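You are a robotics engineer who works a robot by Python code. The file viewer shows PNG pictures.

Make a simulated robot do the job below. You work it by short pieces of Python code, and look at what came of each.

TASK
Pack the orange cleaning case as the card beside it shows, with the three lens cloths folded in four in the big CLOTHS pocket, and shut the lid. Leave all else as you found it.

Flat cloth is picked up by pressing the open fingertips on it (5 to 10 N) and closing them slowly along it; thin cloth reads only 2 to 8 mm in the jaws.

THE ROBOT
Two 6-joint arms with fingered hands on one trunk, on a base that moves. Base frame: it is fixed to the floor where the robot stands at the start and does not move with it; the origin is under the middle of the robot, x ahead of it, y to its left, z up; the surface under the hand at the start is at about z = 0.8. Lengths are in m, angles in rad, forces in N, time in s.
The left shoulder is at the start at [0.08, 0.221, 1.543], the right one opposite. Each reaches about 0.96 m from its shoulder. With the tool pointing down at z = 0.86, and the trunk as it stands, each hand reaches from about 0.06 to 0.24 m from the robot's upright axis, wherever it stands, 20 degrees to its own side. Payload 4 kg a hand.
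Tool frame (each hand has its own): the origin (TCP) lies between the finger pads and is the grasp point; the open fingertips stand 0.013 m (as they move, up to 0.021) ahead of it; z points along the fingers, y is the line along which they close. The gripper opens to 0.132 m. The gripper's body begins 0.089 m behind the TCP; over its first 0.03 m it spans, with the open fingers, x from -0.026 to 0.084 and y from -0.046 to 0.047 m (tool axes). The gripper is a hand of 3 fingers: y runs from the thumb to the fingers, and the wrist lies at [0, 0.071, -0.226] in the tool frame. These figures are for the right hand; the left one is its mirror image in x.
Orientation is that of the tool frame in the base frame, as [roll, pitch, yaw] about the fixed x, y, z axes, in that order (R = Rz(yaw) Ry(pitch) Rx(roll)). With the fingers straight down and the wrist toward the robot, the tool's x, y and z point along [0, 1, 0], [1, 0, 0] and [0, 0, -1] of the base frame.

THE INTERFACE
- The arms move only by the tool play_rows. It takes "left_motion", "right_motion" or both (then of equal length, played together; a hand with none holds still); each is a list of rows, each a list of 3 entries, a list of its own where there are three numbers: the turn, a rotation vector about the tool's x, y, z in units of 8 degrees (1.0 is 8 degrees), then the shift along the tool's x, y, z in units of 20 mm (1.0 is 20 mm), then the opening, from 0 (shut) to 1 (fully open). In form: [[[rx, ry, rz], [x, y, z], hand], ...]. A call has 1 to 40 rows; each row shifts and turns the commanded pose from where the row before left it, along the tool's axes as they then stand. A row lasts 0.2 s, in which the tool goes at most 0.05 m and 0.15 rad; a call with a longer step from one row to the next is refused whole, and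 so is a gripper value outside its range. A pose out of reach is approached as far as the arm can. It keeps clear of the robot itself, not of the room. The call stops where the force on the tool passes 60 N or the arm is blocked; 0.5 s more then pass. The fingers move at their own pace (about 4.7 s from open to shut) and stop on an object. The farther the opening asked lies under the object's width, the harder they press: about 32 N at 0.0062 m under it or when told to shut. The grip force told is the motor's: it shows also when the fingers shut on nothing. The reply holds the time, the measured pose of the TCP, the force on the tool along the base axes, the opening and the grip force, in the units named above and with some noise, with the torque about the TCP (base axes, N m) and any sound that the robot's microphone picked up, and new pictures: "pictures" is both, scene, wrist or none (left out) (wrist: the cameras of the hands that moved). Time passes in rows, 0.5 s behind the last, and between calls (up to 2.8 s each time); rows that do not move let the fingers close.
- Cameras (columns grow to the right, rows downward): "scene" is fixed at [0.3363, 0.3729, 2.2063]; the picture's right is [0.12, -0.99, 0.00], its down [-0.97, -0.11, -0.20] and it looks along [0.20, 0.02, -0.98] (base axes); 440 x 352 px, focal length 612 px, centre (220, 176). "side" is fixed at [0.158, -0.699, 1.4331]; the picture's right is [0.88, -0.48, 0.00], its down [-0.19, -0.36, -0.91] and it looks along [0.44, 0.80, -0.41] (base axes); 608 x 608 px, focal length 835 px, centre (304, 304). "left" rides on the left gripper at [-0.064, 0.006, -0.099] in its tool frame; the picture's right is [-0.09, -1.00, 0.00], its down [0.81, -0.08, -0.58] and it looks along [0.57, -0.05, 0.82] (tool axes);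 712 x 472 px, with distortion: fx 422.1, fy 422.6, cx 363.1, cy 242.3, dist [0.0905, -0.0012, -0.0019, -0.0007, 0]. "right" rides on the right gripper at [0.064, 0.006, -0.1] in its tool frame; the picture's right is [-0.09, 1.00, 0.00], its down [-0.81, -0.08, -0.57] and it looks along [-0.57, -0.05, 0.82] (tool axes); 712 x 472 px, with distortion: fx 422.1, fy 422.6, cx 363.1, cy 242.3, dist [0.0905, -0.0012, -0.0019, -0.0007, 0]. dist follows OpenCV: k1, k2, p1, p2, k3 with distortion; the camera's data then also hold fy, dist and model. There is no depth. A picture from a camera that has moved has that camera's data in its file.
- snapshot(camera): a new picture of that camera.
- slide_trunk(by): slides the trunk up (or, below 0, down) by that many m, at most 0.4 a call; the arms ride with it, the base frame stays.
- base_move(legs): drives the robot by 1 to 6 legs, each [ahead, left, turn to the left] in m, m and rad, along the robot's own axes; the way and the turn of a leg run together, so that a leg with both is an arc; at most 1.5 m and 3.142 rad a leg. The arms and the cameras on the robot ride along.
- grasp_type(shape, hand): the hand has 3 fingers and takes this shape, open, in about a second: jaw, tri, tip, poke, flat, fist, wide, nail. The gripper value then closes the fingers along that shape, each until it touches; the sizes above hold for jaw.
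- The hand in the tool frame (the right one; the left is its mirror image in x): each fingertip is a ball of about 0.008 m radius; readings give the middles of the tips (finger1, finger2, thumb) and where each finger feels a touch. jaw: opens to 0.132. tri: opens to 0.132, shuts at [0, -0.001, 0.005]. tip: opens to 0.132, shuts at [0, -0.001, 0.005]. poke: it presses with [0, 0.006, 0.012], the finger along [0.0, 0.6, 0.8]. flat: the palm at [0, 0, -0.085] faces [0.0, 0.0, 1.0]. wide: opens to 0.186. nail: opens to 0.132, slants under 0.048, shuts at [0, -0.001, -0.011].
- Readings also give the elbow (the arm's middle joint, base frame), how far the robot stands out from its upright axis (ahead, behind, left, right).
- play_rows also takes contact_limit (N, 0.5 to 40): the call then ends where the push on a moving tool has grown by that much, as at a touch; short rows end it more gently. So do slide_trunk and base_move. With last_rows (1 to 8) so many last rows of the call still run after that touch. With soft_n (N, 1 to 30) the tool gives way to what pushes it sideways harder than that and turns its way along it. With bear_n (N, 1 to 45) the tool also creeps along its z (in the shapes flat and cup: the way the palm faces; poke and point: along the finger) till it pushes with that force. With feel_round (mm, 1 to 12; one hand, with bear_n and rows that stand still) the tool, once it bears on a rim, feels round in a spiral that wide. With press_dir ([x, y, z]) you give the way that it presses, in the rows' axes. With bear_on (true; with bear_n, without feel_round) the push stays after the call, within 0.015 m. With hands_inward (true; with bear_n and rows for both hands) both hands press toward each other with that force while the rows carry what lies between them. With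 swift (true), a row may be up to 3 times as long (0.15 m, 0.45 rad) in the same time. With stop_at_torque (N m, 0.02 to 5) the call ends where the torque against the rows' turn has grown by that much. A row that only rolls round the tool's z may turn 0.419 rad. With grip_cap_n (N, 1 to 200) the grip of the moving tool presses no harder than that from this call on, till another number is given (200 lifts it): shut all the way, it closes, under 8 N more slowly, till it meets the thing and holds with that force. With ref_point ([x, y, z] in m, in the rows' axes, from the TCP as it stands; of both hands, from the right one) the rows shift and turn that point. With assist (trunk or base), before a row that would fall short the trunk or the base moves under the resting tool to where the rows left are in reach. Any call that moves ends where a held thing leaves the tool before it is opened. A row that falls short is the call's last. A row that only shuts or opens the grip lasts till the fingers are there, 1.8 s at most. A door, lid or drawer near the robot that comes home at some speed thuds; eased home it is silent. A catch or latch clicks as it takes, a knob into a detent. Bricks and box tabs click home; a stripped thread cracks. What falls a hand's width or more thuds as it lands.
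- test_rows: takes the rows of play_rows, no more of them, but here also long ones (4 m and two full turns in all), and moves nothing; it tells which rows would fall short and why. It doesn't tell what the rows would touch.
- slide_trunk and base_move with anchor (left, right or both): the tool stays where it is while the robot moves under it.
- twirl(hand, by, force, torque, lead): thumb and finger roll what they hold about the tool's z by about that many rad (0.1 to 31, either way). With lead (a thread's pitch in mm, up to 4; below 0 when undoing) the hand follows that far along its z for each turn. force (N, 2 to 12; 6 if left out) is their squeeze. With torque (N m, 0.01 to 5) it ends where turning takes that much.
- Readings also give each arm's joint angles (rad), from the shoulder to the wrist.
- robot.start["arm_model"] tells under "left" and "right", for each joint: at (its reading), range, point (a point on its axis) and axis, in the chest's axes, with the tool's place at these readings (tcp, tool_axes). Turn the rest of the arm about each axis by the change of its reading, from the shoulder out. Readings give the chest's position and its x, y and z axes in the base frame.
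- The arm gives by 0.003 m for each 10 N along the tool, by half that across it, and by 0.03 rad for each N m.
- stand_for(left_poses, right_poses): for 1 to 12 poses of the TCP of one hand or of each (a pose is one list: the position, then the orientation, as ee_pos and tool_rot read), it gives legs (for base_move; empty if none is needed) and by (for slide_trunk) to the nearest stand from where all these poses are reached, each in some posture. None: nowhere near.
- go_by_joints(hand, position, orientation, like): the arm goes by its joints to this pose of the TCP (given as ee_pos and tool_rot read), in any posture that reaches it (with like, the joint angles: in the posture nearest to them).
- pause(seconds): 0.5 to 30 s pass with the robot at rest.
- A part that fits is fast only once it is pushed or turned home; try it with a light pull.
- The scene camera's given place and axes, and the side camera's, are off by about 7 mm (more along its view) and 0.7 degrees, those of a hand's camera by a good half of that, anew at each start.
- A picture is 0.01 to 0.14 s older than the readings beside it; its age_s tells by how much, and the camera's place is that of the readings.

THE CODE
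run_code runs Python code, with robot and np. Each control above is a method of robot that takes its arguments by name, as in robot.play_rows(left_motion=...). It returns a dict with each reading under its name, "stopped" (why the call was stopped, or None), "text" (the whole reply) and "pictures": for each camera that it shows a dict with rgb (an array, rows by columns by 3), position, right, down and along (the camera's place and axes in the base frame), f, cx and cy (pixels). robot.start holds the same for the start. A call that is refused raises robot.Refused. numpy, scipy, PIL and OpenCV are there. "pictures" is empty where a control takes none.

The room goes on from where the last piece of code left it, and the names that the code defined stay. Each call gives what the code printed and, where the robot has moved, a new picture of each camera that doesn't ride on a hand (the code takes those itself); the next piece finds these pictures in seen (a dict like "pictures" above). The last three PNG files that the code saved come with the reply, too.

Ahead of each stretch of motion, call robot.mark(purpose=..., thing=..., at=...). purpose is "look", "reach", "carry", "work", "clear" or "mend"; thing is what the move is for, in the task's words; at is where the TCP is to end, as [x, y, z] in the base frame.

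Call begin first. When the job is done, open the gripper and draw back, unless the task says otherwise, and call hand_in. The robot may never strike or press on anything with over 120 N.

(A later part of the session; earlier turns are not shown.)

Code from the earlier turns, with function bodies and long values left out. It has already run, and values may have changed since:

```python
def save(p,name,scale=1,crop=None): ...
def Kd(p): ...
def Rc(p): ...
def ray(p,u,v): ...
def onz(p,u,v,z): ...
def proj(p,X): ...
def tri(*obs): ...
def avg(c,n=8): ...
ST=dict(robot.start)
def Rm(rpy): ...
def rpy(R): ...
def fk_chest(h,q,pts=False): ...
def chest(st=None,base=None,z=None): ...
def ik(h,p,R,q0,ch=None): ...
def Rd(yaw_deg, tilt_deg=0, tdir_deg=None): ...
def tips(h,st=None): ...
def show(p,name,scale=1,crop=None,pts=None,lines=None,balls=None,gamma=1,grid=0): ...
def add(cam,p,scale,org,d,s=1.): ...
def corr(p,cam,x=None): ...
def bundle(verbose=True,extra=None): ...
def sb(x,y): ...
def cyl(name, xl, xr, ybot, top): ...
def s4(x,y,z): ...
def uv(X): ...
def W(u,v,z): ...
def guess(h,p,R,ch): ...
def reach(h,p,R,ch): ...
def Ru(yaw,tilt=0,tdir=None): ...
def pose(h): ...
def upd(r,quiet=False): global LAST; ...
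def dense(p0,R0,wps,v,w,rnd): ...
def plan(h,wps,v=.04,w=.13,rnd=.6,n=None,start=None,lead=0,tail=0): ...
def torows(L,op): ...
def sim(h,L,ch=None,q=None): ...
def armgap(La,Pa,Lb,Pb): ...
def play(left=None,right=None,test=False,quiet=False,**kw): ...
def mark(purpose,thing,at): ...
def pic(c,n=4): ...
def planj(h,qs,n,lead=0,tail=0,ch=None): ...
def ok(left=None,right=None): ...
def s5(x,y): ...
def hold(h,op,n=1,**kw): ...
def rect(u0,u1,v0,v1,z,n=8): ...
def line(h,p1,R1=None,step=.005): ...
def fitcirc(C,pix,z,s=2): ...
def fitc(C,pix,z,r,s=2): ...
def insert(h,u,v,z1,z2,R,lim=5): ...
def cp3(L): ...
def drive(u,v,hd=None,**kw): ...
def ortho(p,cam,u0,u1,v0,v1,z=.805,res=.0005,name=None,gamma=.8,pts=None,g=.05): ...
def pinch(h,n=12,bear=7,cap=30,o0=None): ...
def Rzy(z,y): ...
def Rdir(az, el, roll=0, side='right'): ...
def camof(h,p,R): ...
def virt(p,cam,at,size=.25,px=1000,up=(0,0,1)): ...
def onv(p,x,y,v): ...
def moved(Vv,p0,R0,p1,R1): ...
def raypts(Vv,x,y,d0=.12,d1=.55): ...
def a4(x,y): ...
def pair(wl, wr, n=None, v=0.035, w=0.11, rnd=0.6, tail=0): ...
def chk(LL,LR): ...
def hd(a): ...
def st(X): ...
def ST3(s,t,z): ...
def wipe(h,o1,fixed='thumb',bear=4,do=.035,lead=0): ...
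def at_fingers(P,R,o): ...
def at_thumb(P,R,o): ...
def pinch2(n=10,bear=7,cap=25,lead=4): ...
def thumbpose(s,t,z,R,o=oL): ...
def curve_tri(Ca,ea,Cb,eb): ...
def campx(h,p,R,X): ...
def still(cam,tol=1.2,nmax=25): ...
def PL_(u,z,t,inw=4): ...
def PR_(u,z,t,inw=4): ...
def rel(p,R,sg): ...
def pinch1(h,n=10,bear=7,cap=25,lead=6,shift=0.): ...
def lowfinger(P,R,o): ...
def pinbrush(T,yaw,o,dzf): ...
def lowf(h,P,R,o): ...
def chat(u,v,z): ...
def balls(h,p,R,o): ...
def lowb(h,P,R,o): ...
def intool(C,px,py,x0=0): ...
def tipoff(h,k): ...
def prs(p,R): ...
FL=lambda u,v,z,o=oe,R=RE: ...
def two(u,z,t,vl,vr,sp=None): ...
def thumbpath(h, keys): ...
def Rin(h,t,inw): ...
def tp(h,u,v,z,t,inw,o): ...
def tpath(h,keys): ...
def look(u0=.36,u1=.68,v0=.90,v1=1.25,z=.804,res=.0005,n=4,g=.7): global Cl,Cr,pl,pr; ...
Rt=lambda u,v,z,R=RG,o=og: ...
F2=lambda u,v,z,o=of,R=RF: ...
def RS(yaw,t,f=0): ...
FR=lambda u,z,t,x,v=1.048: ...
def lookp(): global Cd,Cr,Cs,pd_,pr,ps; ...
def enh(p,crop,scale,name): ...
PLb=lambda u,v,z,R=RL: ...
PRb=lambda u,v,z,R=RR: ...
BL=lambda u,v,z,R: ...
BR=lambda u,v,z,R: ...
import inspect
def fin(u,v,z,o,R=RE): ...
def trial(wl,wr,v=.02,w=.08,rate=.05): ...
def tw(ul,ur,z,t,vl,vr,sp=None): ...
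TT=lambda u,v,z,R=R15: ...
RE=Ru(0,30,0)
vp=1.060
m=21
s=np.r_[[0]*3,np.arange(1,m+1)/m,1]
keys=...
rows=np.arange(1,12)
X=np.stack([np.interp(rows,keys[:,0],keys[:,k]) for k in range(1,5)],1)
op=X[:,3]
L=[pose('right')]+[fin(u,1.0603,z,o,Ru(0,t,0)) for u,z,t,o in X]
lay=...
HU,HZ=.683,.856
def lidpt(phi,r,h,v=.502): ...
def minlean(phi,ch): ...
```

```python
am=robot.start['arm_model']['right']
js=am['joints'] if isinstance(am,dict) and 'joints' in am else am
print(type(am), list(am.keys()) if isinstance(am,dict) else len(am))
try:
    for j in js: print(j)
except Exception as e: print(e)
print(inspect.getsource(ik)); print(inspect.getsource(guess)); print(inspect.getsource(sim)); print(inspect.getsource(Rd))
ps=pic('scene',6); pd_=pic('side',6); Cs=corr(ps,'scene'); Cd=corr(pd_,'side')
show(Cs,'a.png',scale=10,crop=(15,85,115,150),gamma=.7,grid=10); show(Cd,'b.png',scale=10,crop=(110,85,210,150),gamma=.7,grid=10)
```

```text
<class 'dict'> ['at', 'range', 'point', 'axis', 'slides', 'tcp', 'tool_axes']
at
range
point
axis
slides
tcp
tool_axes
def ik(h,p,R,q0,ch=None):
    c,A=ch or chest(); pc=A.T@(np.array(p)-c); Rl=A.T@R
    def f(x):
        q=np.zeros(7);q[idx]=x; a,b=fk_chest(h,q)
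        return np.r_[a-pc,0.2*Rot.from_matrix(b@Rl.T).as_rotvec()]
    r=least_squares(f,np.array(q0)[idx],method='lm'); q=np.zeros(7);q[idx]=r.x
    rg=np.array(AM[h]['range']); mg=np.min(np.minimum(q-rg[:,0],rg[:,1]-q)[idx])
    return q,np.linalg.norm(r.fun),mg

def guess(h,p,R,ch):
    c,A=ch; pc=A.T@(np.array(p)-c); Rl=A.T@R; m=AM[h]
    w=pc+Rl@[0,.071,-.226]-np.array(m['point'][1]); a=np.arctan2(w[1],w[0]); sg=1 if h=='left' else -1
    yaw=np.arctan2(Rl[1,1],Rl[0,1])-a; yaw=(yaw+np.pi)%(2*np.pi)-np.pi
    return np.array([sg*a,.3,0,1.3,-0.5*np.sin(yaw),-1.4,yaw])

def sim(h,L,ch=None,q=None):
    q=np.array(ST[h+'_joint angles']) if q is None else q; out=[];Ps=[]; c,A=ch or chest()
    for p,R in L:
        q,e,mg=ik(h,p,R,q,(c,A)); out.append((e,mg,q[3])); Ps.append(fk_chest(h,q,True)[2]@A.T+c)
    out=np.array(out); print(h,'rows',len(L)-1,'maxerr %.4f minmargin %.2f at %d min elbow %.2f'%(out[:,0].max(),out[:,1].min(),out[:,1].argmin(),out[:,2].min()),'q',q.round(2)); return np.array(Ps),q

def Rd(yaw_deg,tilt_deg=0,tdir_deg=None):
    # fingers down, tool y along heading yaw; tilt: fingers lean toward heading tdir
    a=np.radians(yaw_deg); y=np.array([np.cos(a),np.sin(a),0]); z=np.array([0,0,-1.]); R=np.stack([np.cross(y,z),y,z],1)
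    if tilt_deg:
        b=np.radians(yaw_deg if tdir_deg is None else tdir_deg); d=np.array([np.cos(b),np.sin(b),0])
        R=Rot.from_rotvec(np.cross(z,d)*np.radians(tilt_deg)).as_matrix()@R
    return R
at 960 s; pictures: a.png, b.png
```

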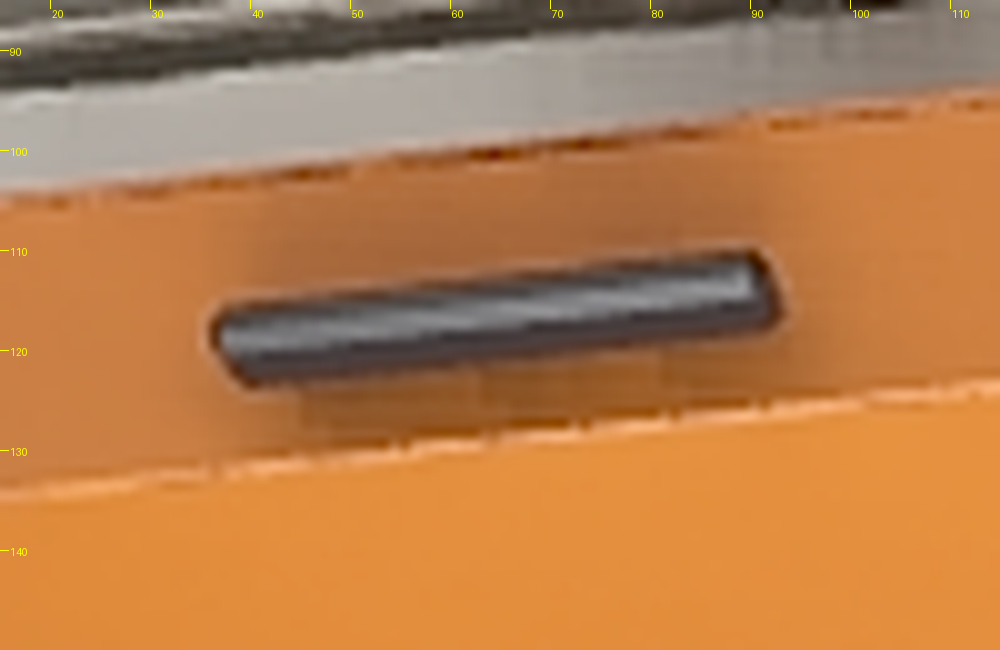

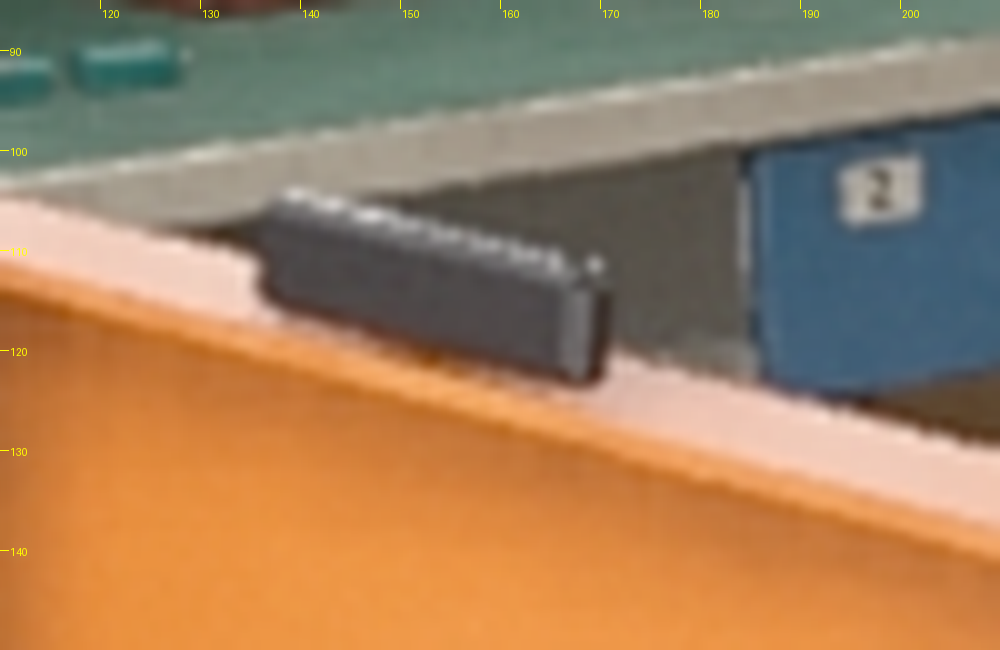

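```python
print(np.array(am['range']).round(2).tolist()); print(np.array(am['point']).round(3).tolist())
def reach2(p,R,ch,q7):
    g=guess('right',p,R,ch); best=(None,-1)
    for s5 in (1,-1):
        g2=g.copy(); g2[4]*=s5; g2[6]=q7 if q7 is not None else g[6]
        q,e,mg=ik('right',p,R,g2,ch)
        if e<1e-3 and q[3]>0 and q[5]<0 and abs(q[4])<1.7:
            mg=min(mg,q[3]-.25)
            if mg>best[1]: best=(q,mg)
    return best
def rng(phi,ch,yaw,q7):
    okl=[t for t in range(-12,101,4) if reach2(lidpt(phi,.318,.018),Ru(yaw,t,0),ch,q7)[1]>.06]
    return (okl[0],okl[-1]) if okl else None
for bu,bv,cz in [(-.06,.80,1.57),(-.10,.80,1.57),(-.06,.90,1.57),(-.02,.95,1.57)]:
    ch=chat(bu,bv,cz)
    print((bu,bv,cz),'lay',[round(float(reach('right',W(u,v,z),Ru(0,t,0),ch)[1]),2) for u,v,z,t in lay])
    print('    lid',[(phi,rng(phi,ch,0,None)) for phi in (100,85,70,50,30,0)])
for bu,bv,cz in [(0,.84,1.56),(-.03,.80,1.57)]:
    ch=chat(bu,bv,cz)
    for q7 in (-3.,3.): print((bu,bv,cz),q7,'flipped',[(phi,rng(phi,ch,180,q7)) for phi in (100,85,70,50,30,0)])
```

```text
[[-1.87, 1.87], [-1.15, 2.16], [0.0, 0.0], [0.03, 2.57], [-2.86, 2.86], [-2.01, 2.01], [-3.0, 3.0]]
[[0.074, -0.222, 0.104], [0.074, -0.222, 0.0], [0.145, -0.184, -0.079], [0.333, -0.083, -0.236], [0.423, -0.034, -0.29], [0.625, 0.075, -0.326], [0.58, 0.075, -0.38]]
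(-0.06, 0.8, 1.57) lay [0.44, 0.54, 0.57, 0.51, 0.38, 0.23]
    lid [(100, (32, 100)), (85, (44, 100)), (70, (52, 100)), (50, (48, 100)), (30, (36, 100)), (0, (12, 92))]
(-0.1, 0.8, 1.57) lay [0.48, 0.58, 0.61, 0.54, 0.43, 0.25]
    lid [(100, (44, 100)), (85, (36, 100)), (70, (48, 100)), (50, (48, 100)), (30, (36, 100)), (0, (8, 92))]
(-0.06, 0.9, 1.57) lay [0.44, 0.54, 0.57, 0.51, 0.38, 0.24]
    lid [(100, (36, 100)), (85, (44, 100)), (70, (48, 100)), (50, (48, 100)), (30, (36, 100)), (0, (4, 100))]
(-0.02, 0.95, 1.57) lay [0.42, 0.52, 0.56, 0.5, 0.37, 0.19]
    lid [(100, (28, 100)), (85, (44, 100)), (70, (52, 100)), (50, (48, 100)), (30, (36, 100)), (0, (4, 100))]
(0, 0.84, 1.56) -3.0 flipped [(100, None), (85, None), (70, None), (50, None), (30, None), (0, None)]
(0, 0.84, 1.56) 3.0 flipped [(100, (8, 60)), (85, (8, 60)), (70, (-4, 60)), (50, (-12, 52)), (30, (-12, 48)), (0, (-12, 36))]
(-0.03, 0.8, 1.57) -3.0 flipped [(100, None), (85, None), (70, None), (50, None), (30, None), (0, None)]
(-0.03, 0.8, 1.57) 3.0 flipped [(100, (32, 52)), (85, (32, 60)), (70, (28, 60)), (50, (12, 52)), (30, (-12, 44)), (0, (-12, 28))]
at 960 s; pictures: none, as the robot has not moved
```

```python
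wp=[(W(.338,1.055,.87),Ru(0,40,0)),(W(.375,1.035,.925),Ru(0,42,0)),(W(.46,.96,.955),Ru(0,43,0)),(W(.565,.86,.96),Ru(0,43,0))]
L=plan('right',wp,v=.02,w=.08,rnd=.8); print(len(L)); chk([pose('left')]*len(L),L)
if ok(right=(L,0.)):
    mark('carry','pink lens cloth',L[-1][0]); play(right=(L,0.))
    still('right',nmax=8); pr=pic('right',3); Cr=corr(pr,'right'); show(Cr,'a.png',scale=1.6,gamma=.7,grid=50); print(ST['chest position'])
```

```text
24
left rows 23 maxerr 0.0000 minmargin 0.37 at 0 min elbow 1.91 q [ 0.08 -0.22  0.    1.91 -0.25 -1.64 -0.59]
right rows 23 maxerr 0.0000 minmargin 0.33 at 19 min elbow 1.55 q [-0.04  0.02  0.    1.7  -0.   -1.68  0.04]
armgap 0.255 tcp dist 0.298..0.473
t 965.4 stopped: None
  left xyz [0.1316 1.3923 0.9399] uv [0.4599 1.3207 0.9399] yaw -38.1 z [ 0.599  0.04  -0.8  ] F [0.5, 0.5, -0.8] w 0.0412 g 0.1
  right xyz [0.3433 0.9702 0.9602] uv [0.5648 0.8603 0.9602] yaw -0.2 z [ 0.663  0.16  -0.731] F [-1.2, -0.8, -1.0] w 0.0074 g 25.1
  | right joints allow a turn about the tool's z of: [5.76, -5.76]
right still after 5 2.4
[-0.2552, 1.0368, 1.5303]
at 966 s; pictures: scene, side, a.png
```

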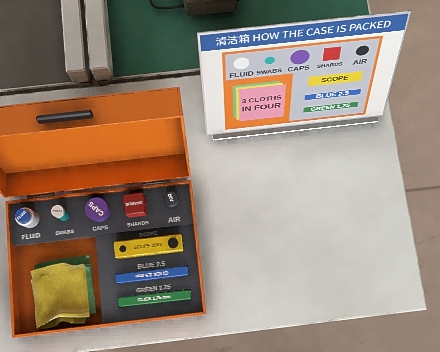

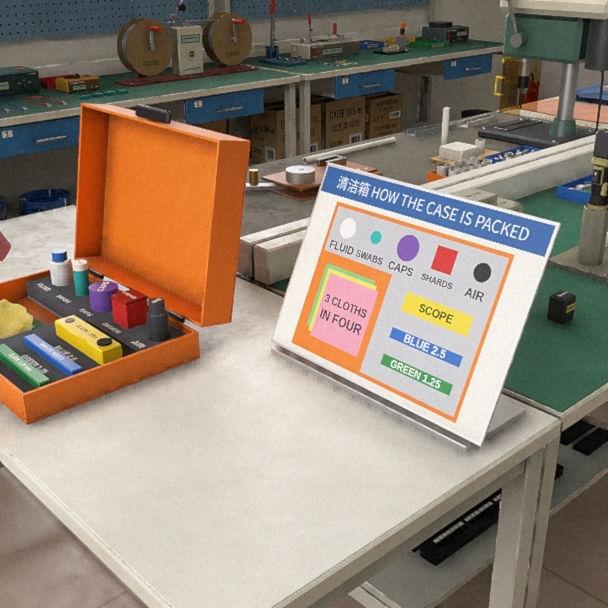

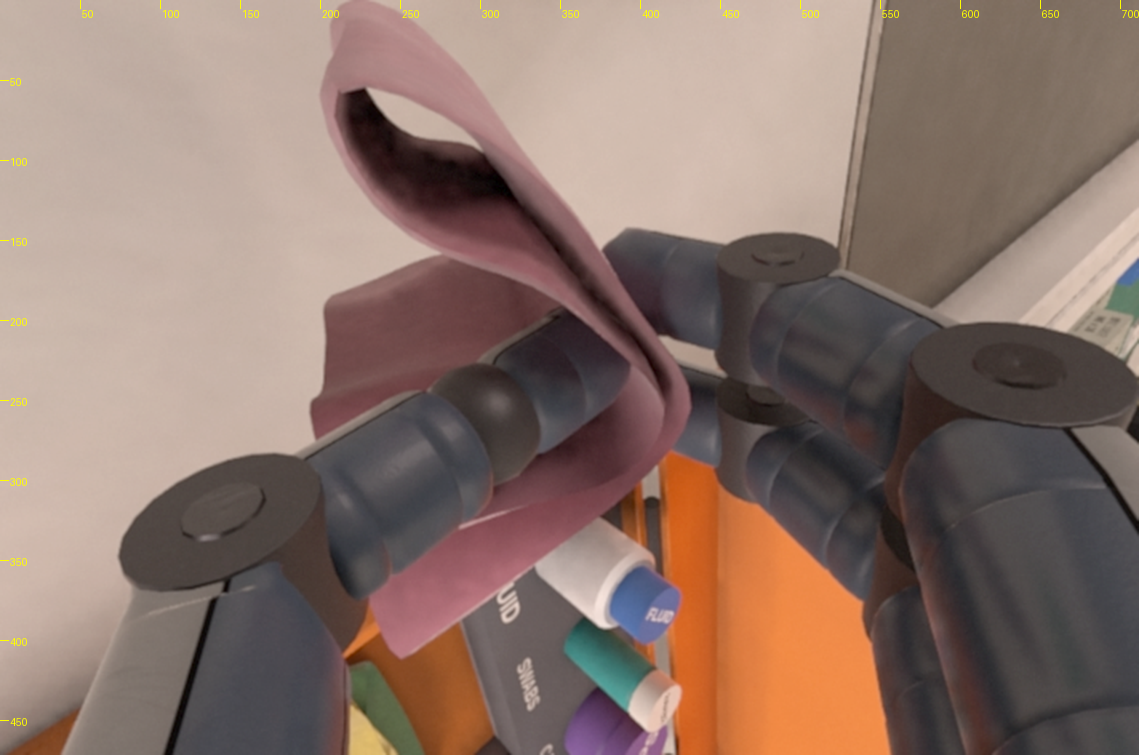

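```python
mark('carry','pink lens cloth',W(.537,.61,1.0))
upd(robot.slide_trunk(by=.04),True); drive(-.03,.82); print(ST['chest position'])
lookp()
```

```text
t 969.2 stopped: None
  left xyz [0.1618 1.1457 0.9783] uv [0.4304 1.074  0.9783] yaw -37.8 z [ 0.599  0.039 -0.8  ] F [0.5, 0.6, -0.6] w 0.0412 g 0.0
  right xyz [0.3757 0.7245 1.0009] uv [0.5377 0.614  1.0009] yaw 0.3 z [ 0.663  0.161 -0.731] F [-0.6, -0.4, -1.3] w 0.0071 g 25.1
base [-0.0321  0.8138  0.    ] -0.2209002553994905
[-0.2238, 0.7907, 1.5705]
right still after 10 4.0
at 970 s; pictures: scene, side, a.png, b.png, c.png
```

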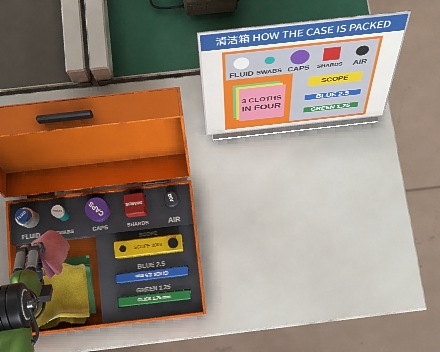

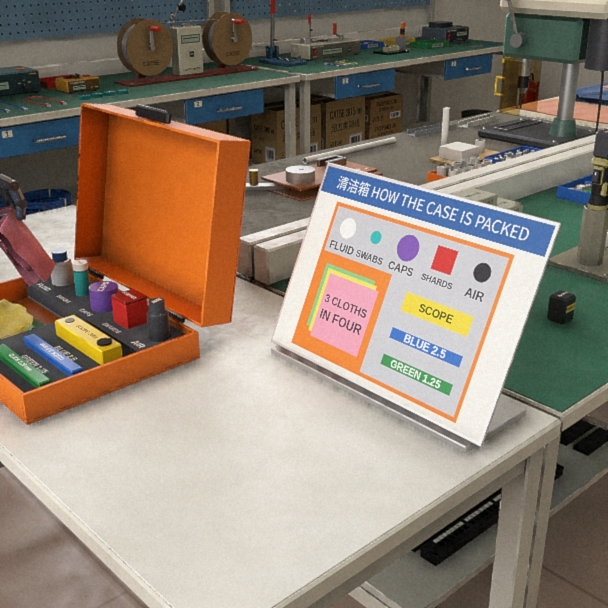

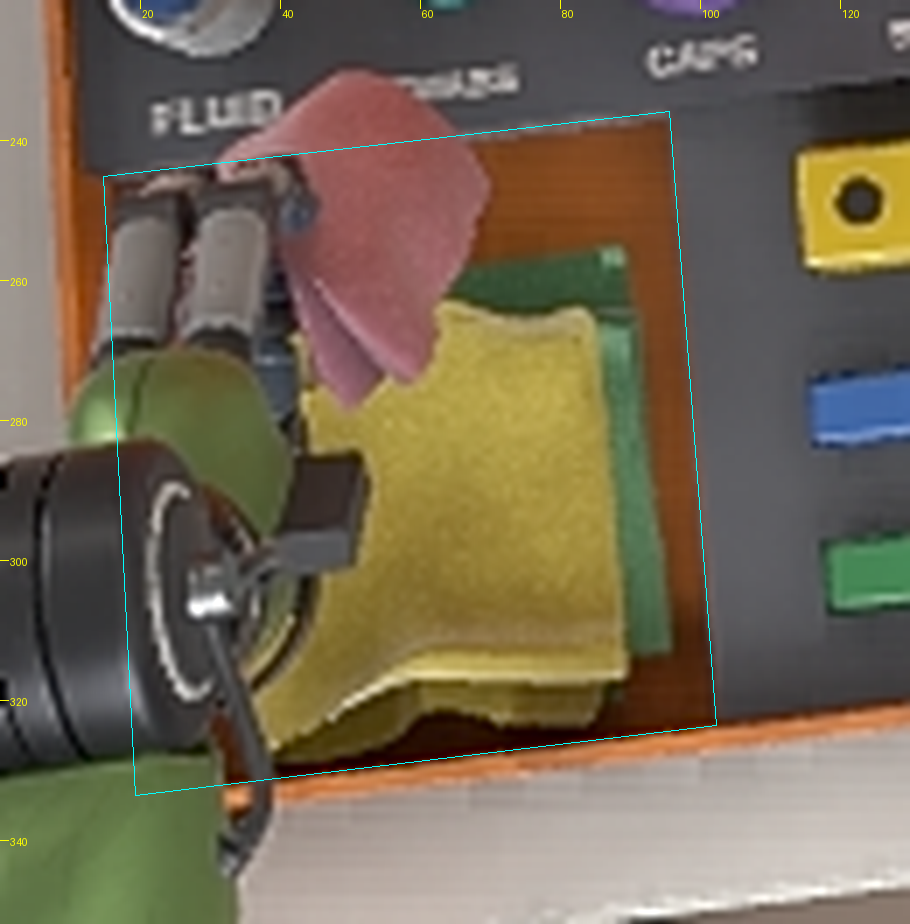

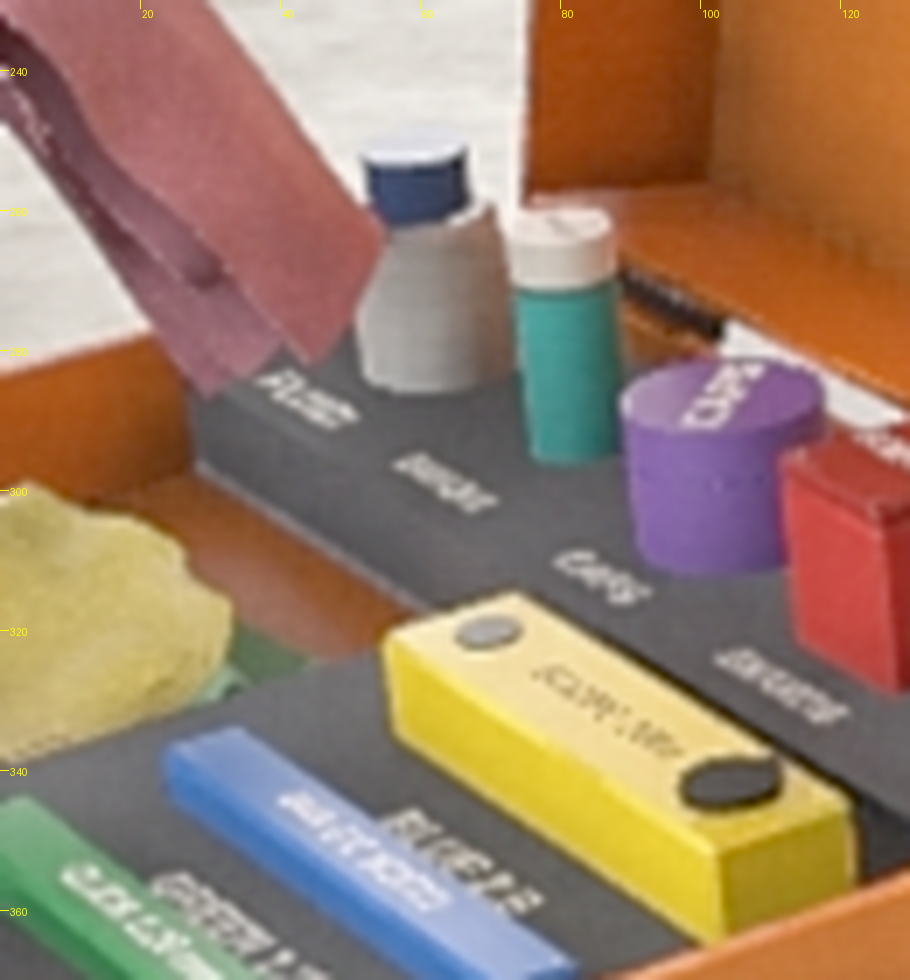

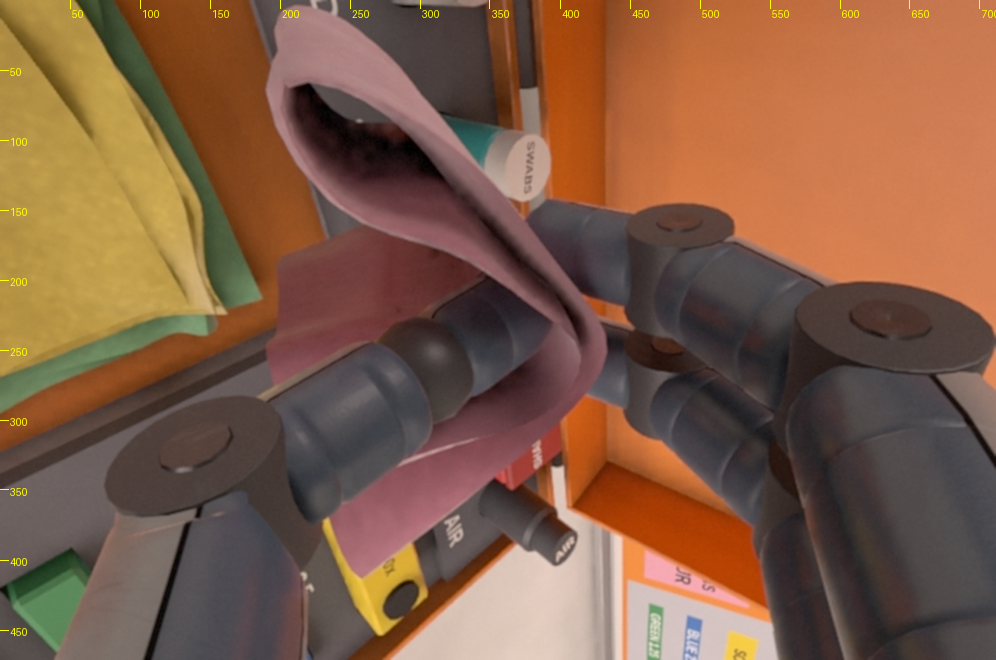

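```python
print(uv(pose('right')[0]))
for nm,obs in [('corner a',[(Cs,69.5,246),(Cd,44,282)]),('apex',[(Cs,51,230),(Cd,54.5,263.5)]),('corner b',[(Cd,29.5,286),(Cr,193,250)]),('corner a2',[(Cd,44,282),(Cr,250,410)]),('corner b2',[(Cd,29.5,286),(Cr,250,410)]),('yellow fr',[(Cd,33,316),(Cr,161,223)]),('yellow fr2',[(Cs,84,265),(Cr,161,223)]),('green',[(Cs,89,255),(Cr,186,213)])]:
    X,e=tri(*obs); print(nm,uv(X).round(4),e)
show(Cd,'a.png',scale=7,crop=(0,160,130,300),gamma=.7,grid=20,lines=[np.array([W(.538+d,.614,z) for d,z in [(0,1.0),(0,.89)]]),np.array([W(.58,.614,1.0),W(.58,.614,.89),W(.538,.614,.89)])])
```

```text
[0.5377 0.614  1.0009]
corner a [0.5552 0.5687 0.8913] [0.0013, 0.0013]
apex [0.593  0.602  0.9059] [0.0004, 0.0004]
corner b [0.5196 0.5601 0.8942] [0.0042, 0.0042]
corner a2 [0.509  0.4787 0.9275] [0.0056, 0.0056]
corner b2 [0.4984 0.4873 0.9279] [0.0053, 0.0053]
yellow fr [0.5187 0.5543 0.8427] [0.0008, 0.0008]
yellow fr2 [0.518  0.5511 0.8361] [0.0012, 0.0012]
green [0.5389 0.5415 0.8177] [0.0004, 0.0004]
at 970 s; pictures: a.png
```

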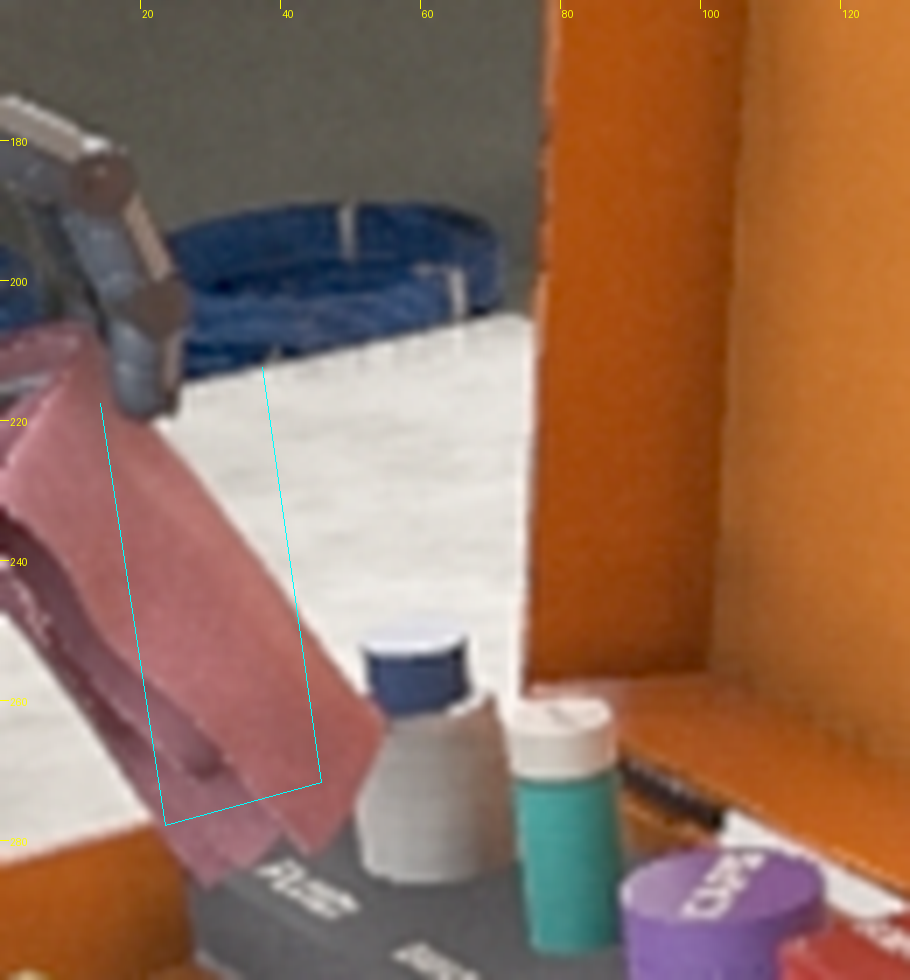

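```python
K=[(.548,.612,.965,44),(.546,.612,.944,46),(.523,.612,.915,47),(.494,.612,.889,43)]
L=plan('right',[(W(u,v,z),Ru(0,t,0)) for u,v,z,t in K],v=.011,w=.06,rnd=.7); print(len(L))
if ok(right=(L,0.)):
    mark('carry','pink lens cloth',L[-1][0]); play(right=(L,0.)); lookp()
```

```text
17
t 973.4 stopped: None
  left xyz [0.1624 1.142  0.9793] uv [0.4301 1.0703 0.9793] yaw -37.9 z [ 0.598  0.042 -0.8  ] F [0.3, 0.6, -0.5] w 0.0412 g 0.0
  right xyz [0.3338 0.7089 0.888 ] uv [0.4933 0.6088 0.888 ] yaw -0.3 z [ 0.66   0.165 -0.733] F [-0.2, -0.8, -1.1] w 0.0071 g 24.6
  | right joints allow a turn about the tool's z of: [2.793, -2.967]
right still after 1 7.0
at 974 s; pictures: scene, side, a.png, b.png, c.png
```

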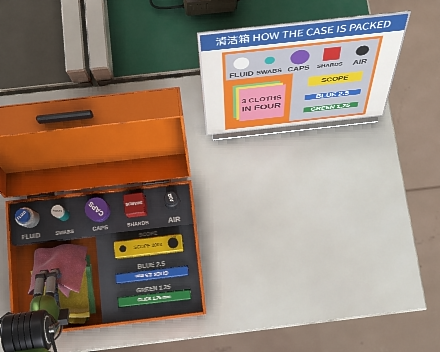

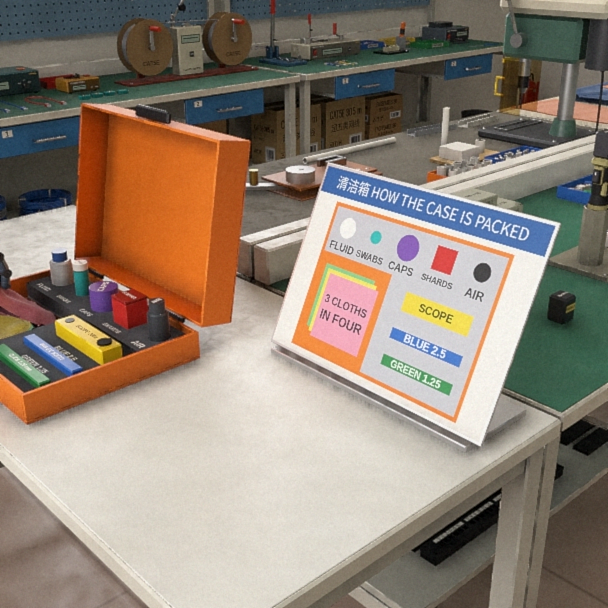

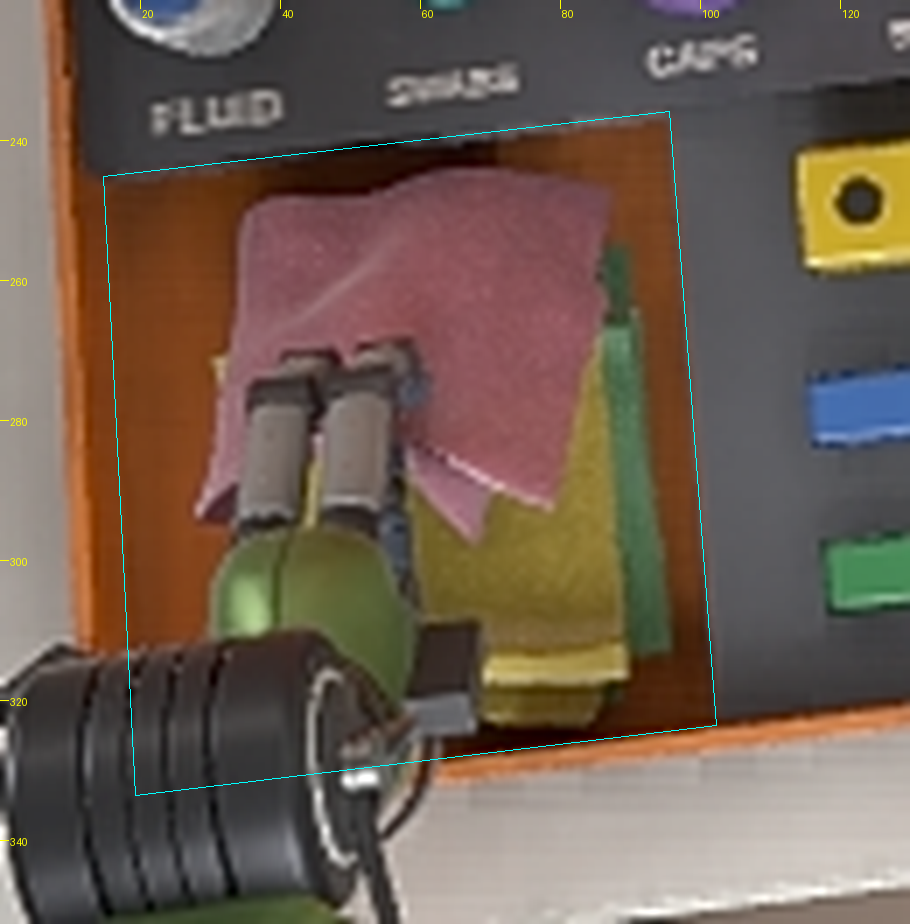

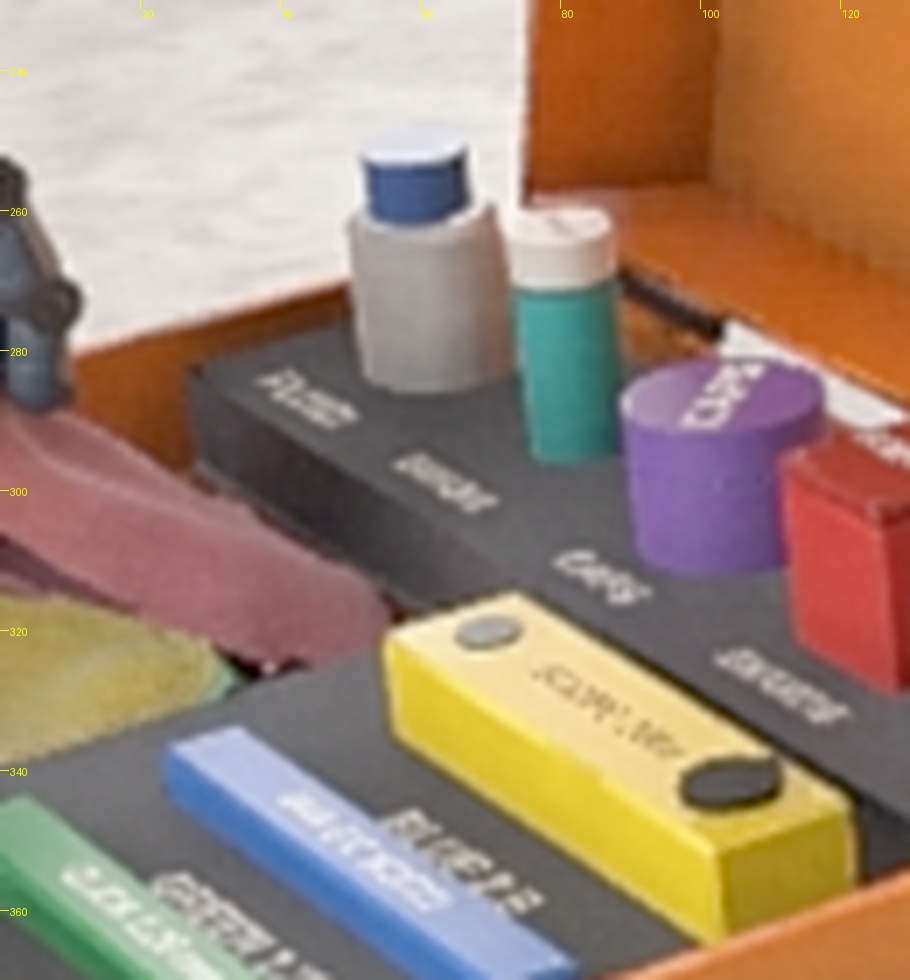

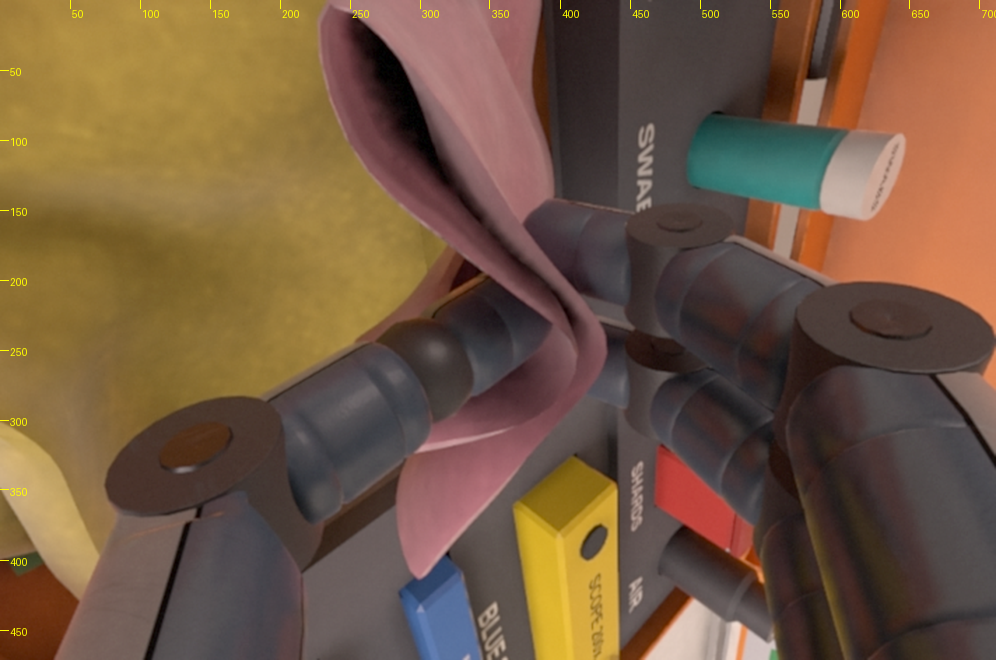

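```python
L=plan('right',[(W(.466,.611,.866),Ru(0,31,0)),FR(.456,.8455,10,0,.612)],v=.009,w=.07,rnd=.5); n0=len(L)-1
ops=np.r_[np.linspace(.05,.25,7)[1:],.25,.25]
L=L+[FR(.456,.8455+.0012*(i+1)+(.004*(i-5) if i>5 else 0),10-.5*(i+1),max(0,o-.05),.612) for i,o in enumerate(ops)]; op=np.r_[[0.]*n0,ops]
for i in range(n0-2,len(op)): print(balls('right',*L[i+1],op[i])[::2])
chk([pose('left')]*len(L),L)
if ok(right=(L,op)):
    mark('carry','pink lens cloth',L[n0][0]); play(right=(L,op)); lookp()
```

```text
[array([0.457, 0.624, 0.846]), array([0.44 , 0.612, 0.844])]
[array([0.456, 0.624, 0.845]), array([0.439, 0.612, 0.844])]
[array([0.459, 0.624, 0.847]), array([0.431, 0.612, 0.844])]
[array([0.459, 0.624, 0.848]), array([0.427, 0.612, 0.844])]
[array([0.459, 0.624, 0.85 ]), array([0.423, 0.612, 0.845])]
[array([0.459, 0.624, 0.851]), array([0.418, 0.612, 0.846])]
[array([0.459, 0.624, 0.852]), array([0.414, 0.612, 0.847])]
[array([0.459, 0.624, 0.853]), array([0.41 , 0.612, 0.848])]
[array([0.459, 0.624, 0.858]), array([0.409, 0.612, 0.854])]
[array([0.459, 0.624, 0.863]), array([0.409, 0.612, 0.859])]
left rows 20 maxerr 0.0000 minmargin 0.37 at 1 min elbow 1.91 q [ 0.08 -0.22  0.    1.91 -0.25 -1.64 -0.59]
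right rows 20 maxerr 0.0000 minmargin 0.07 at 20 min elbow 1.09 q [-0.04  0.2   0.    1.15  0.02 -1.94  0.04]
armgap 0.441 tcp dist 0.472..0.477
t 978.1 stopped: None
  left xyz [0.1625 1.1421 0.9793] uv [0.4302 1.0704 0.9793] yaw -37.9 z [ 0.598  0.042 -0.8  ] F [0.2, 0.5, -0.6] w 0.0412 g 0.0
  right xyz [0.2763 0.6981 0.8664] uv [0.4348 0.612  0.8664] yaw 0.0 z [ 0.102  0.023 -0.995] F [0.0, 0.2, -0.3] w 0.0323 g 0.0
  | right joints allow a turn about the tool's z of: [2.967, -3.142]
right still after 1 2.8
at 978 s; pictures: scene, side, a.png, b.png, c.png
```

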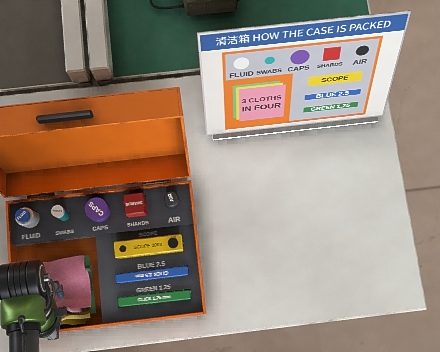

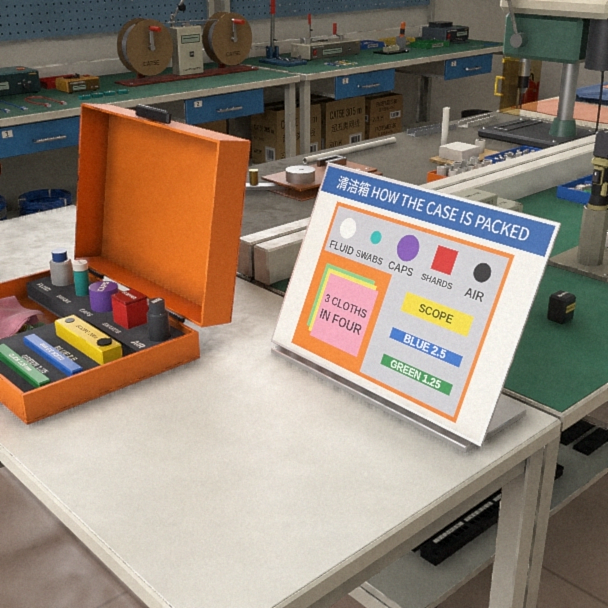

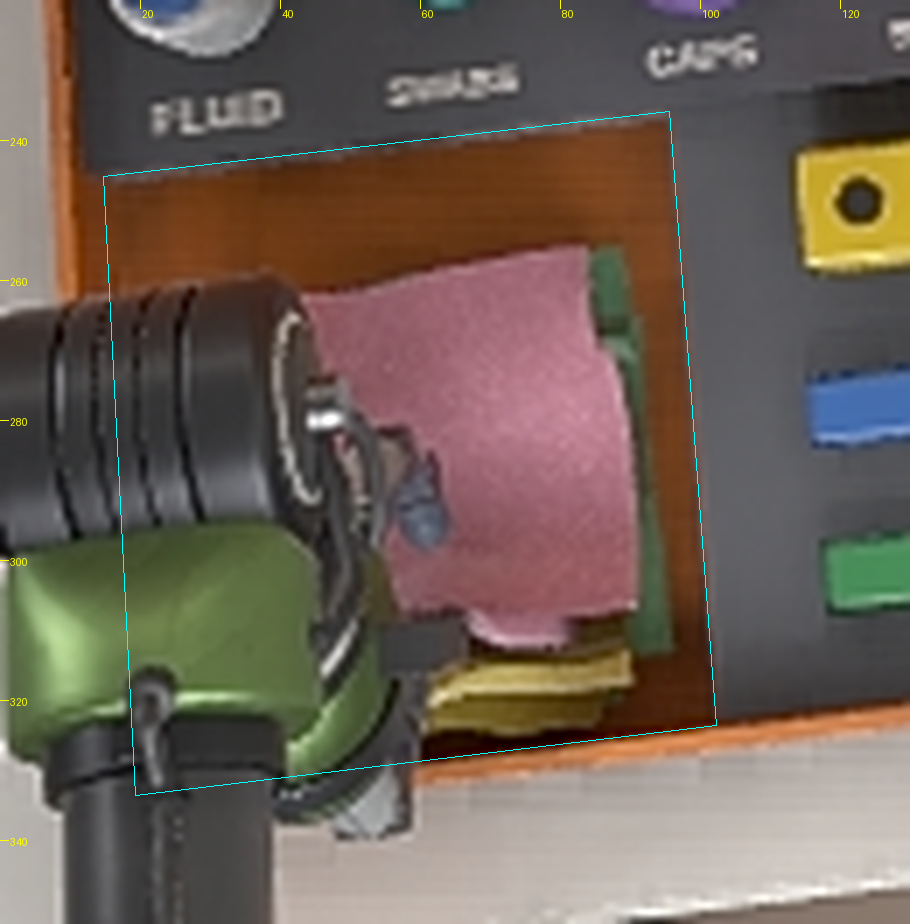

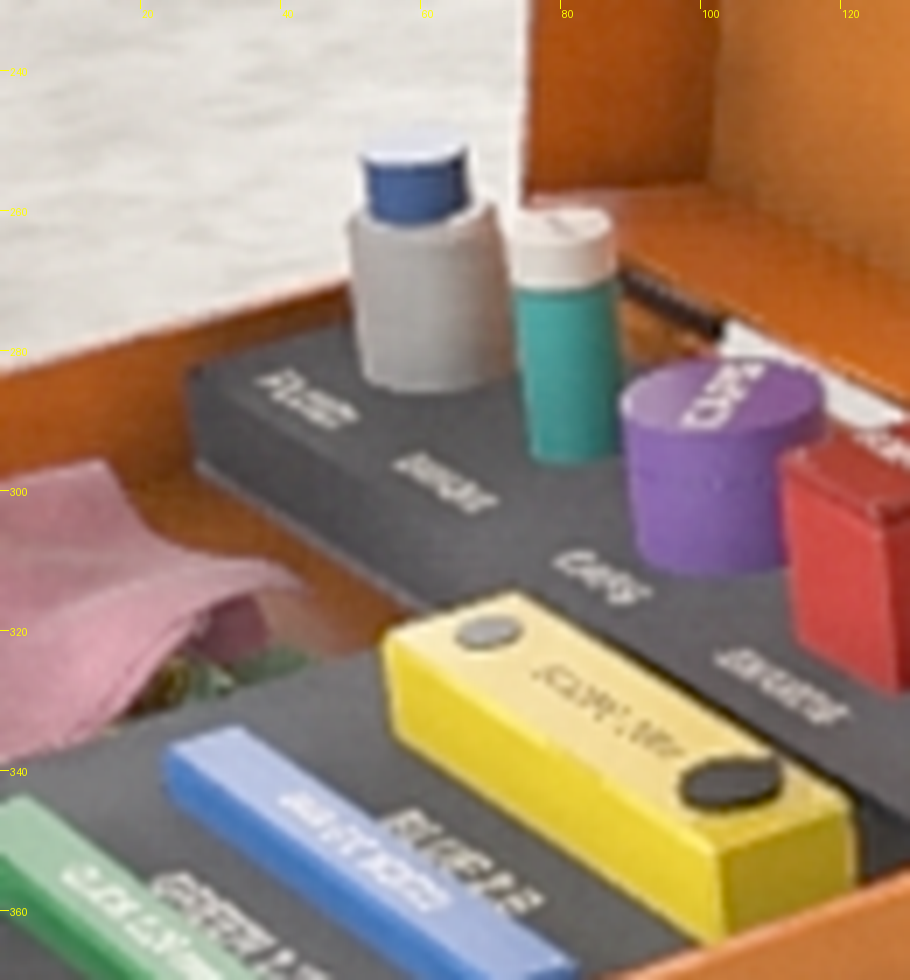

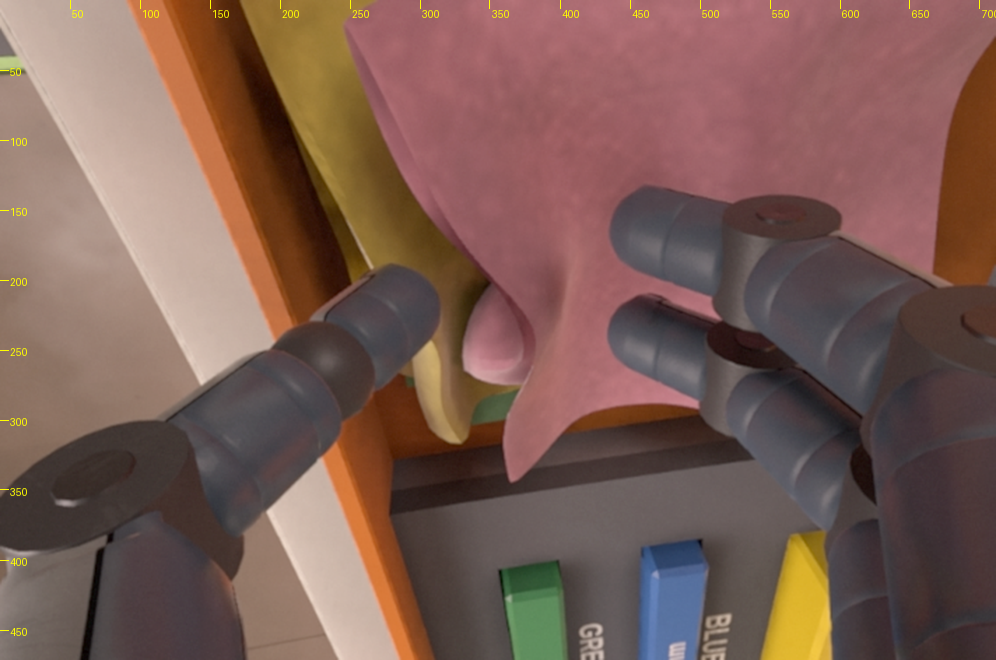

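```python
L=plan('right',[(W(.44,.612,.90),Ru(0,15,0)),(W(.455,.605,.955),Ru(0,33,0))],v=.02,w=.09,rnd=.5); print(len(L)); chk([pose('left')]*len(L),L)
prevR=Cr
if ok(right=L):
    mark('clear','pink lens cloth',L[-1][0]); play(right=L); lookp()
```

```text
9
left rows 8 maxerr 0.0000 minmargin 0.37 at 0 min elbow 1.91 q [ 0.08 -0.23  0.    1.91 -0.25 -1.64 -0.59]
right rows 8 maxerr 0.0000 minmargin 0.06 at 2 min elbow 1.15 q [-0.04 -0.1   0.    1.74  0.   -1.77  0.03]
armgap 0.44 tcp dist 0.465..0.472
t 980.3 stopped: None
  left xyz [0.1626 1.142  0.9793] uv [0.4303 1.0702 0.9793] yaw -37.9 z [ 0.598  0.042 -0.8  ] F [-0.1, 0.6, -0.9] w 0.0412 g 0.0
  right xyz [0.2966 0.6957 0.9544] uv [0.454  0.6049 0.9544] yaw -0.1 z [ 0.53   0.131 -0.838] F [0.0, -0.9, -0.8] w 0.0324 g 0.1
  | right joints allow a turn about the tool's z of: [2.793, -2.967]
right still after 0 5.2
at 980 s; pictures: scene, side, a.png, b.png, c.png
```

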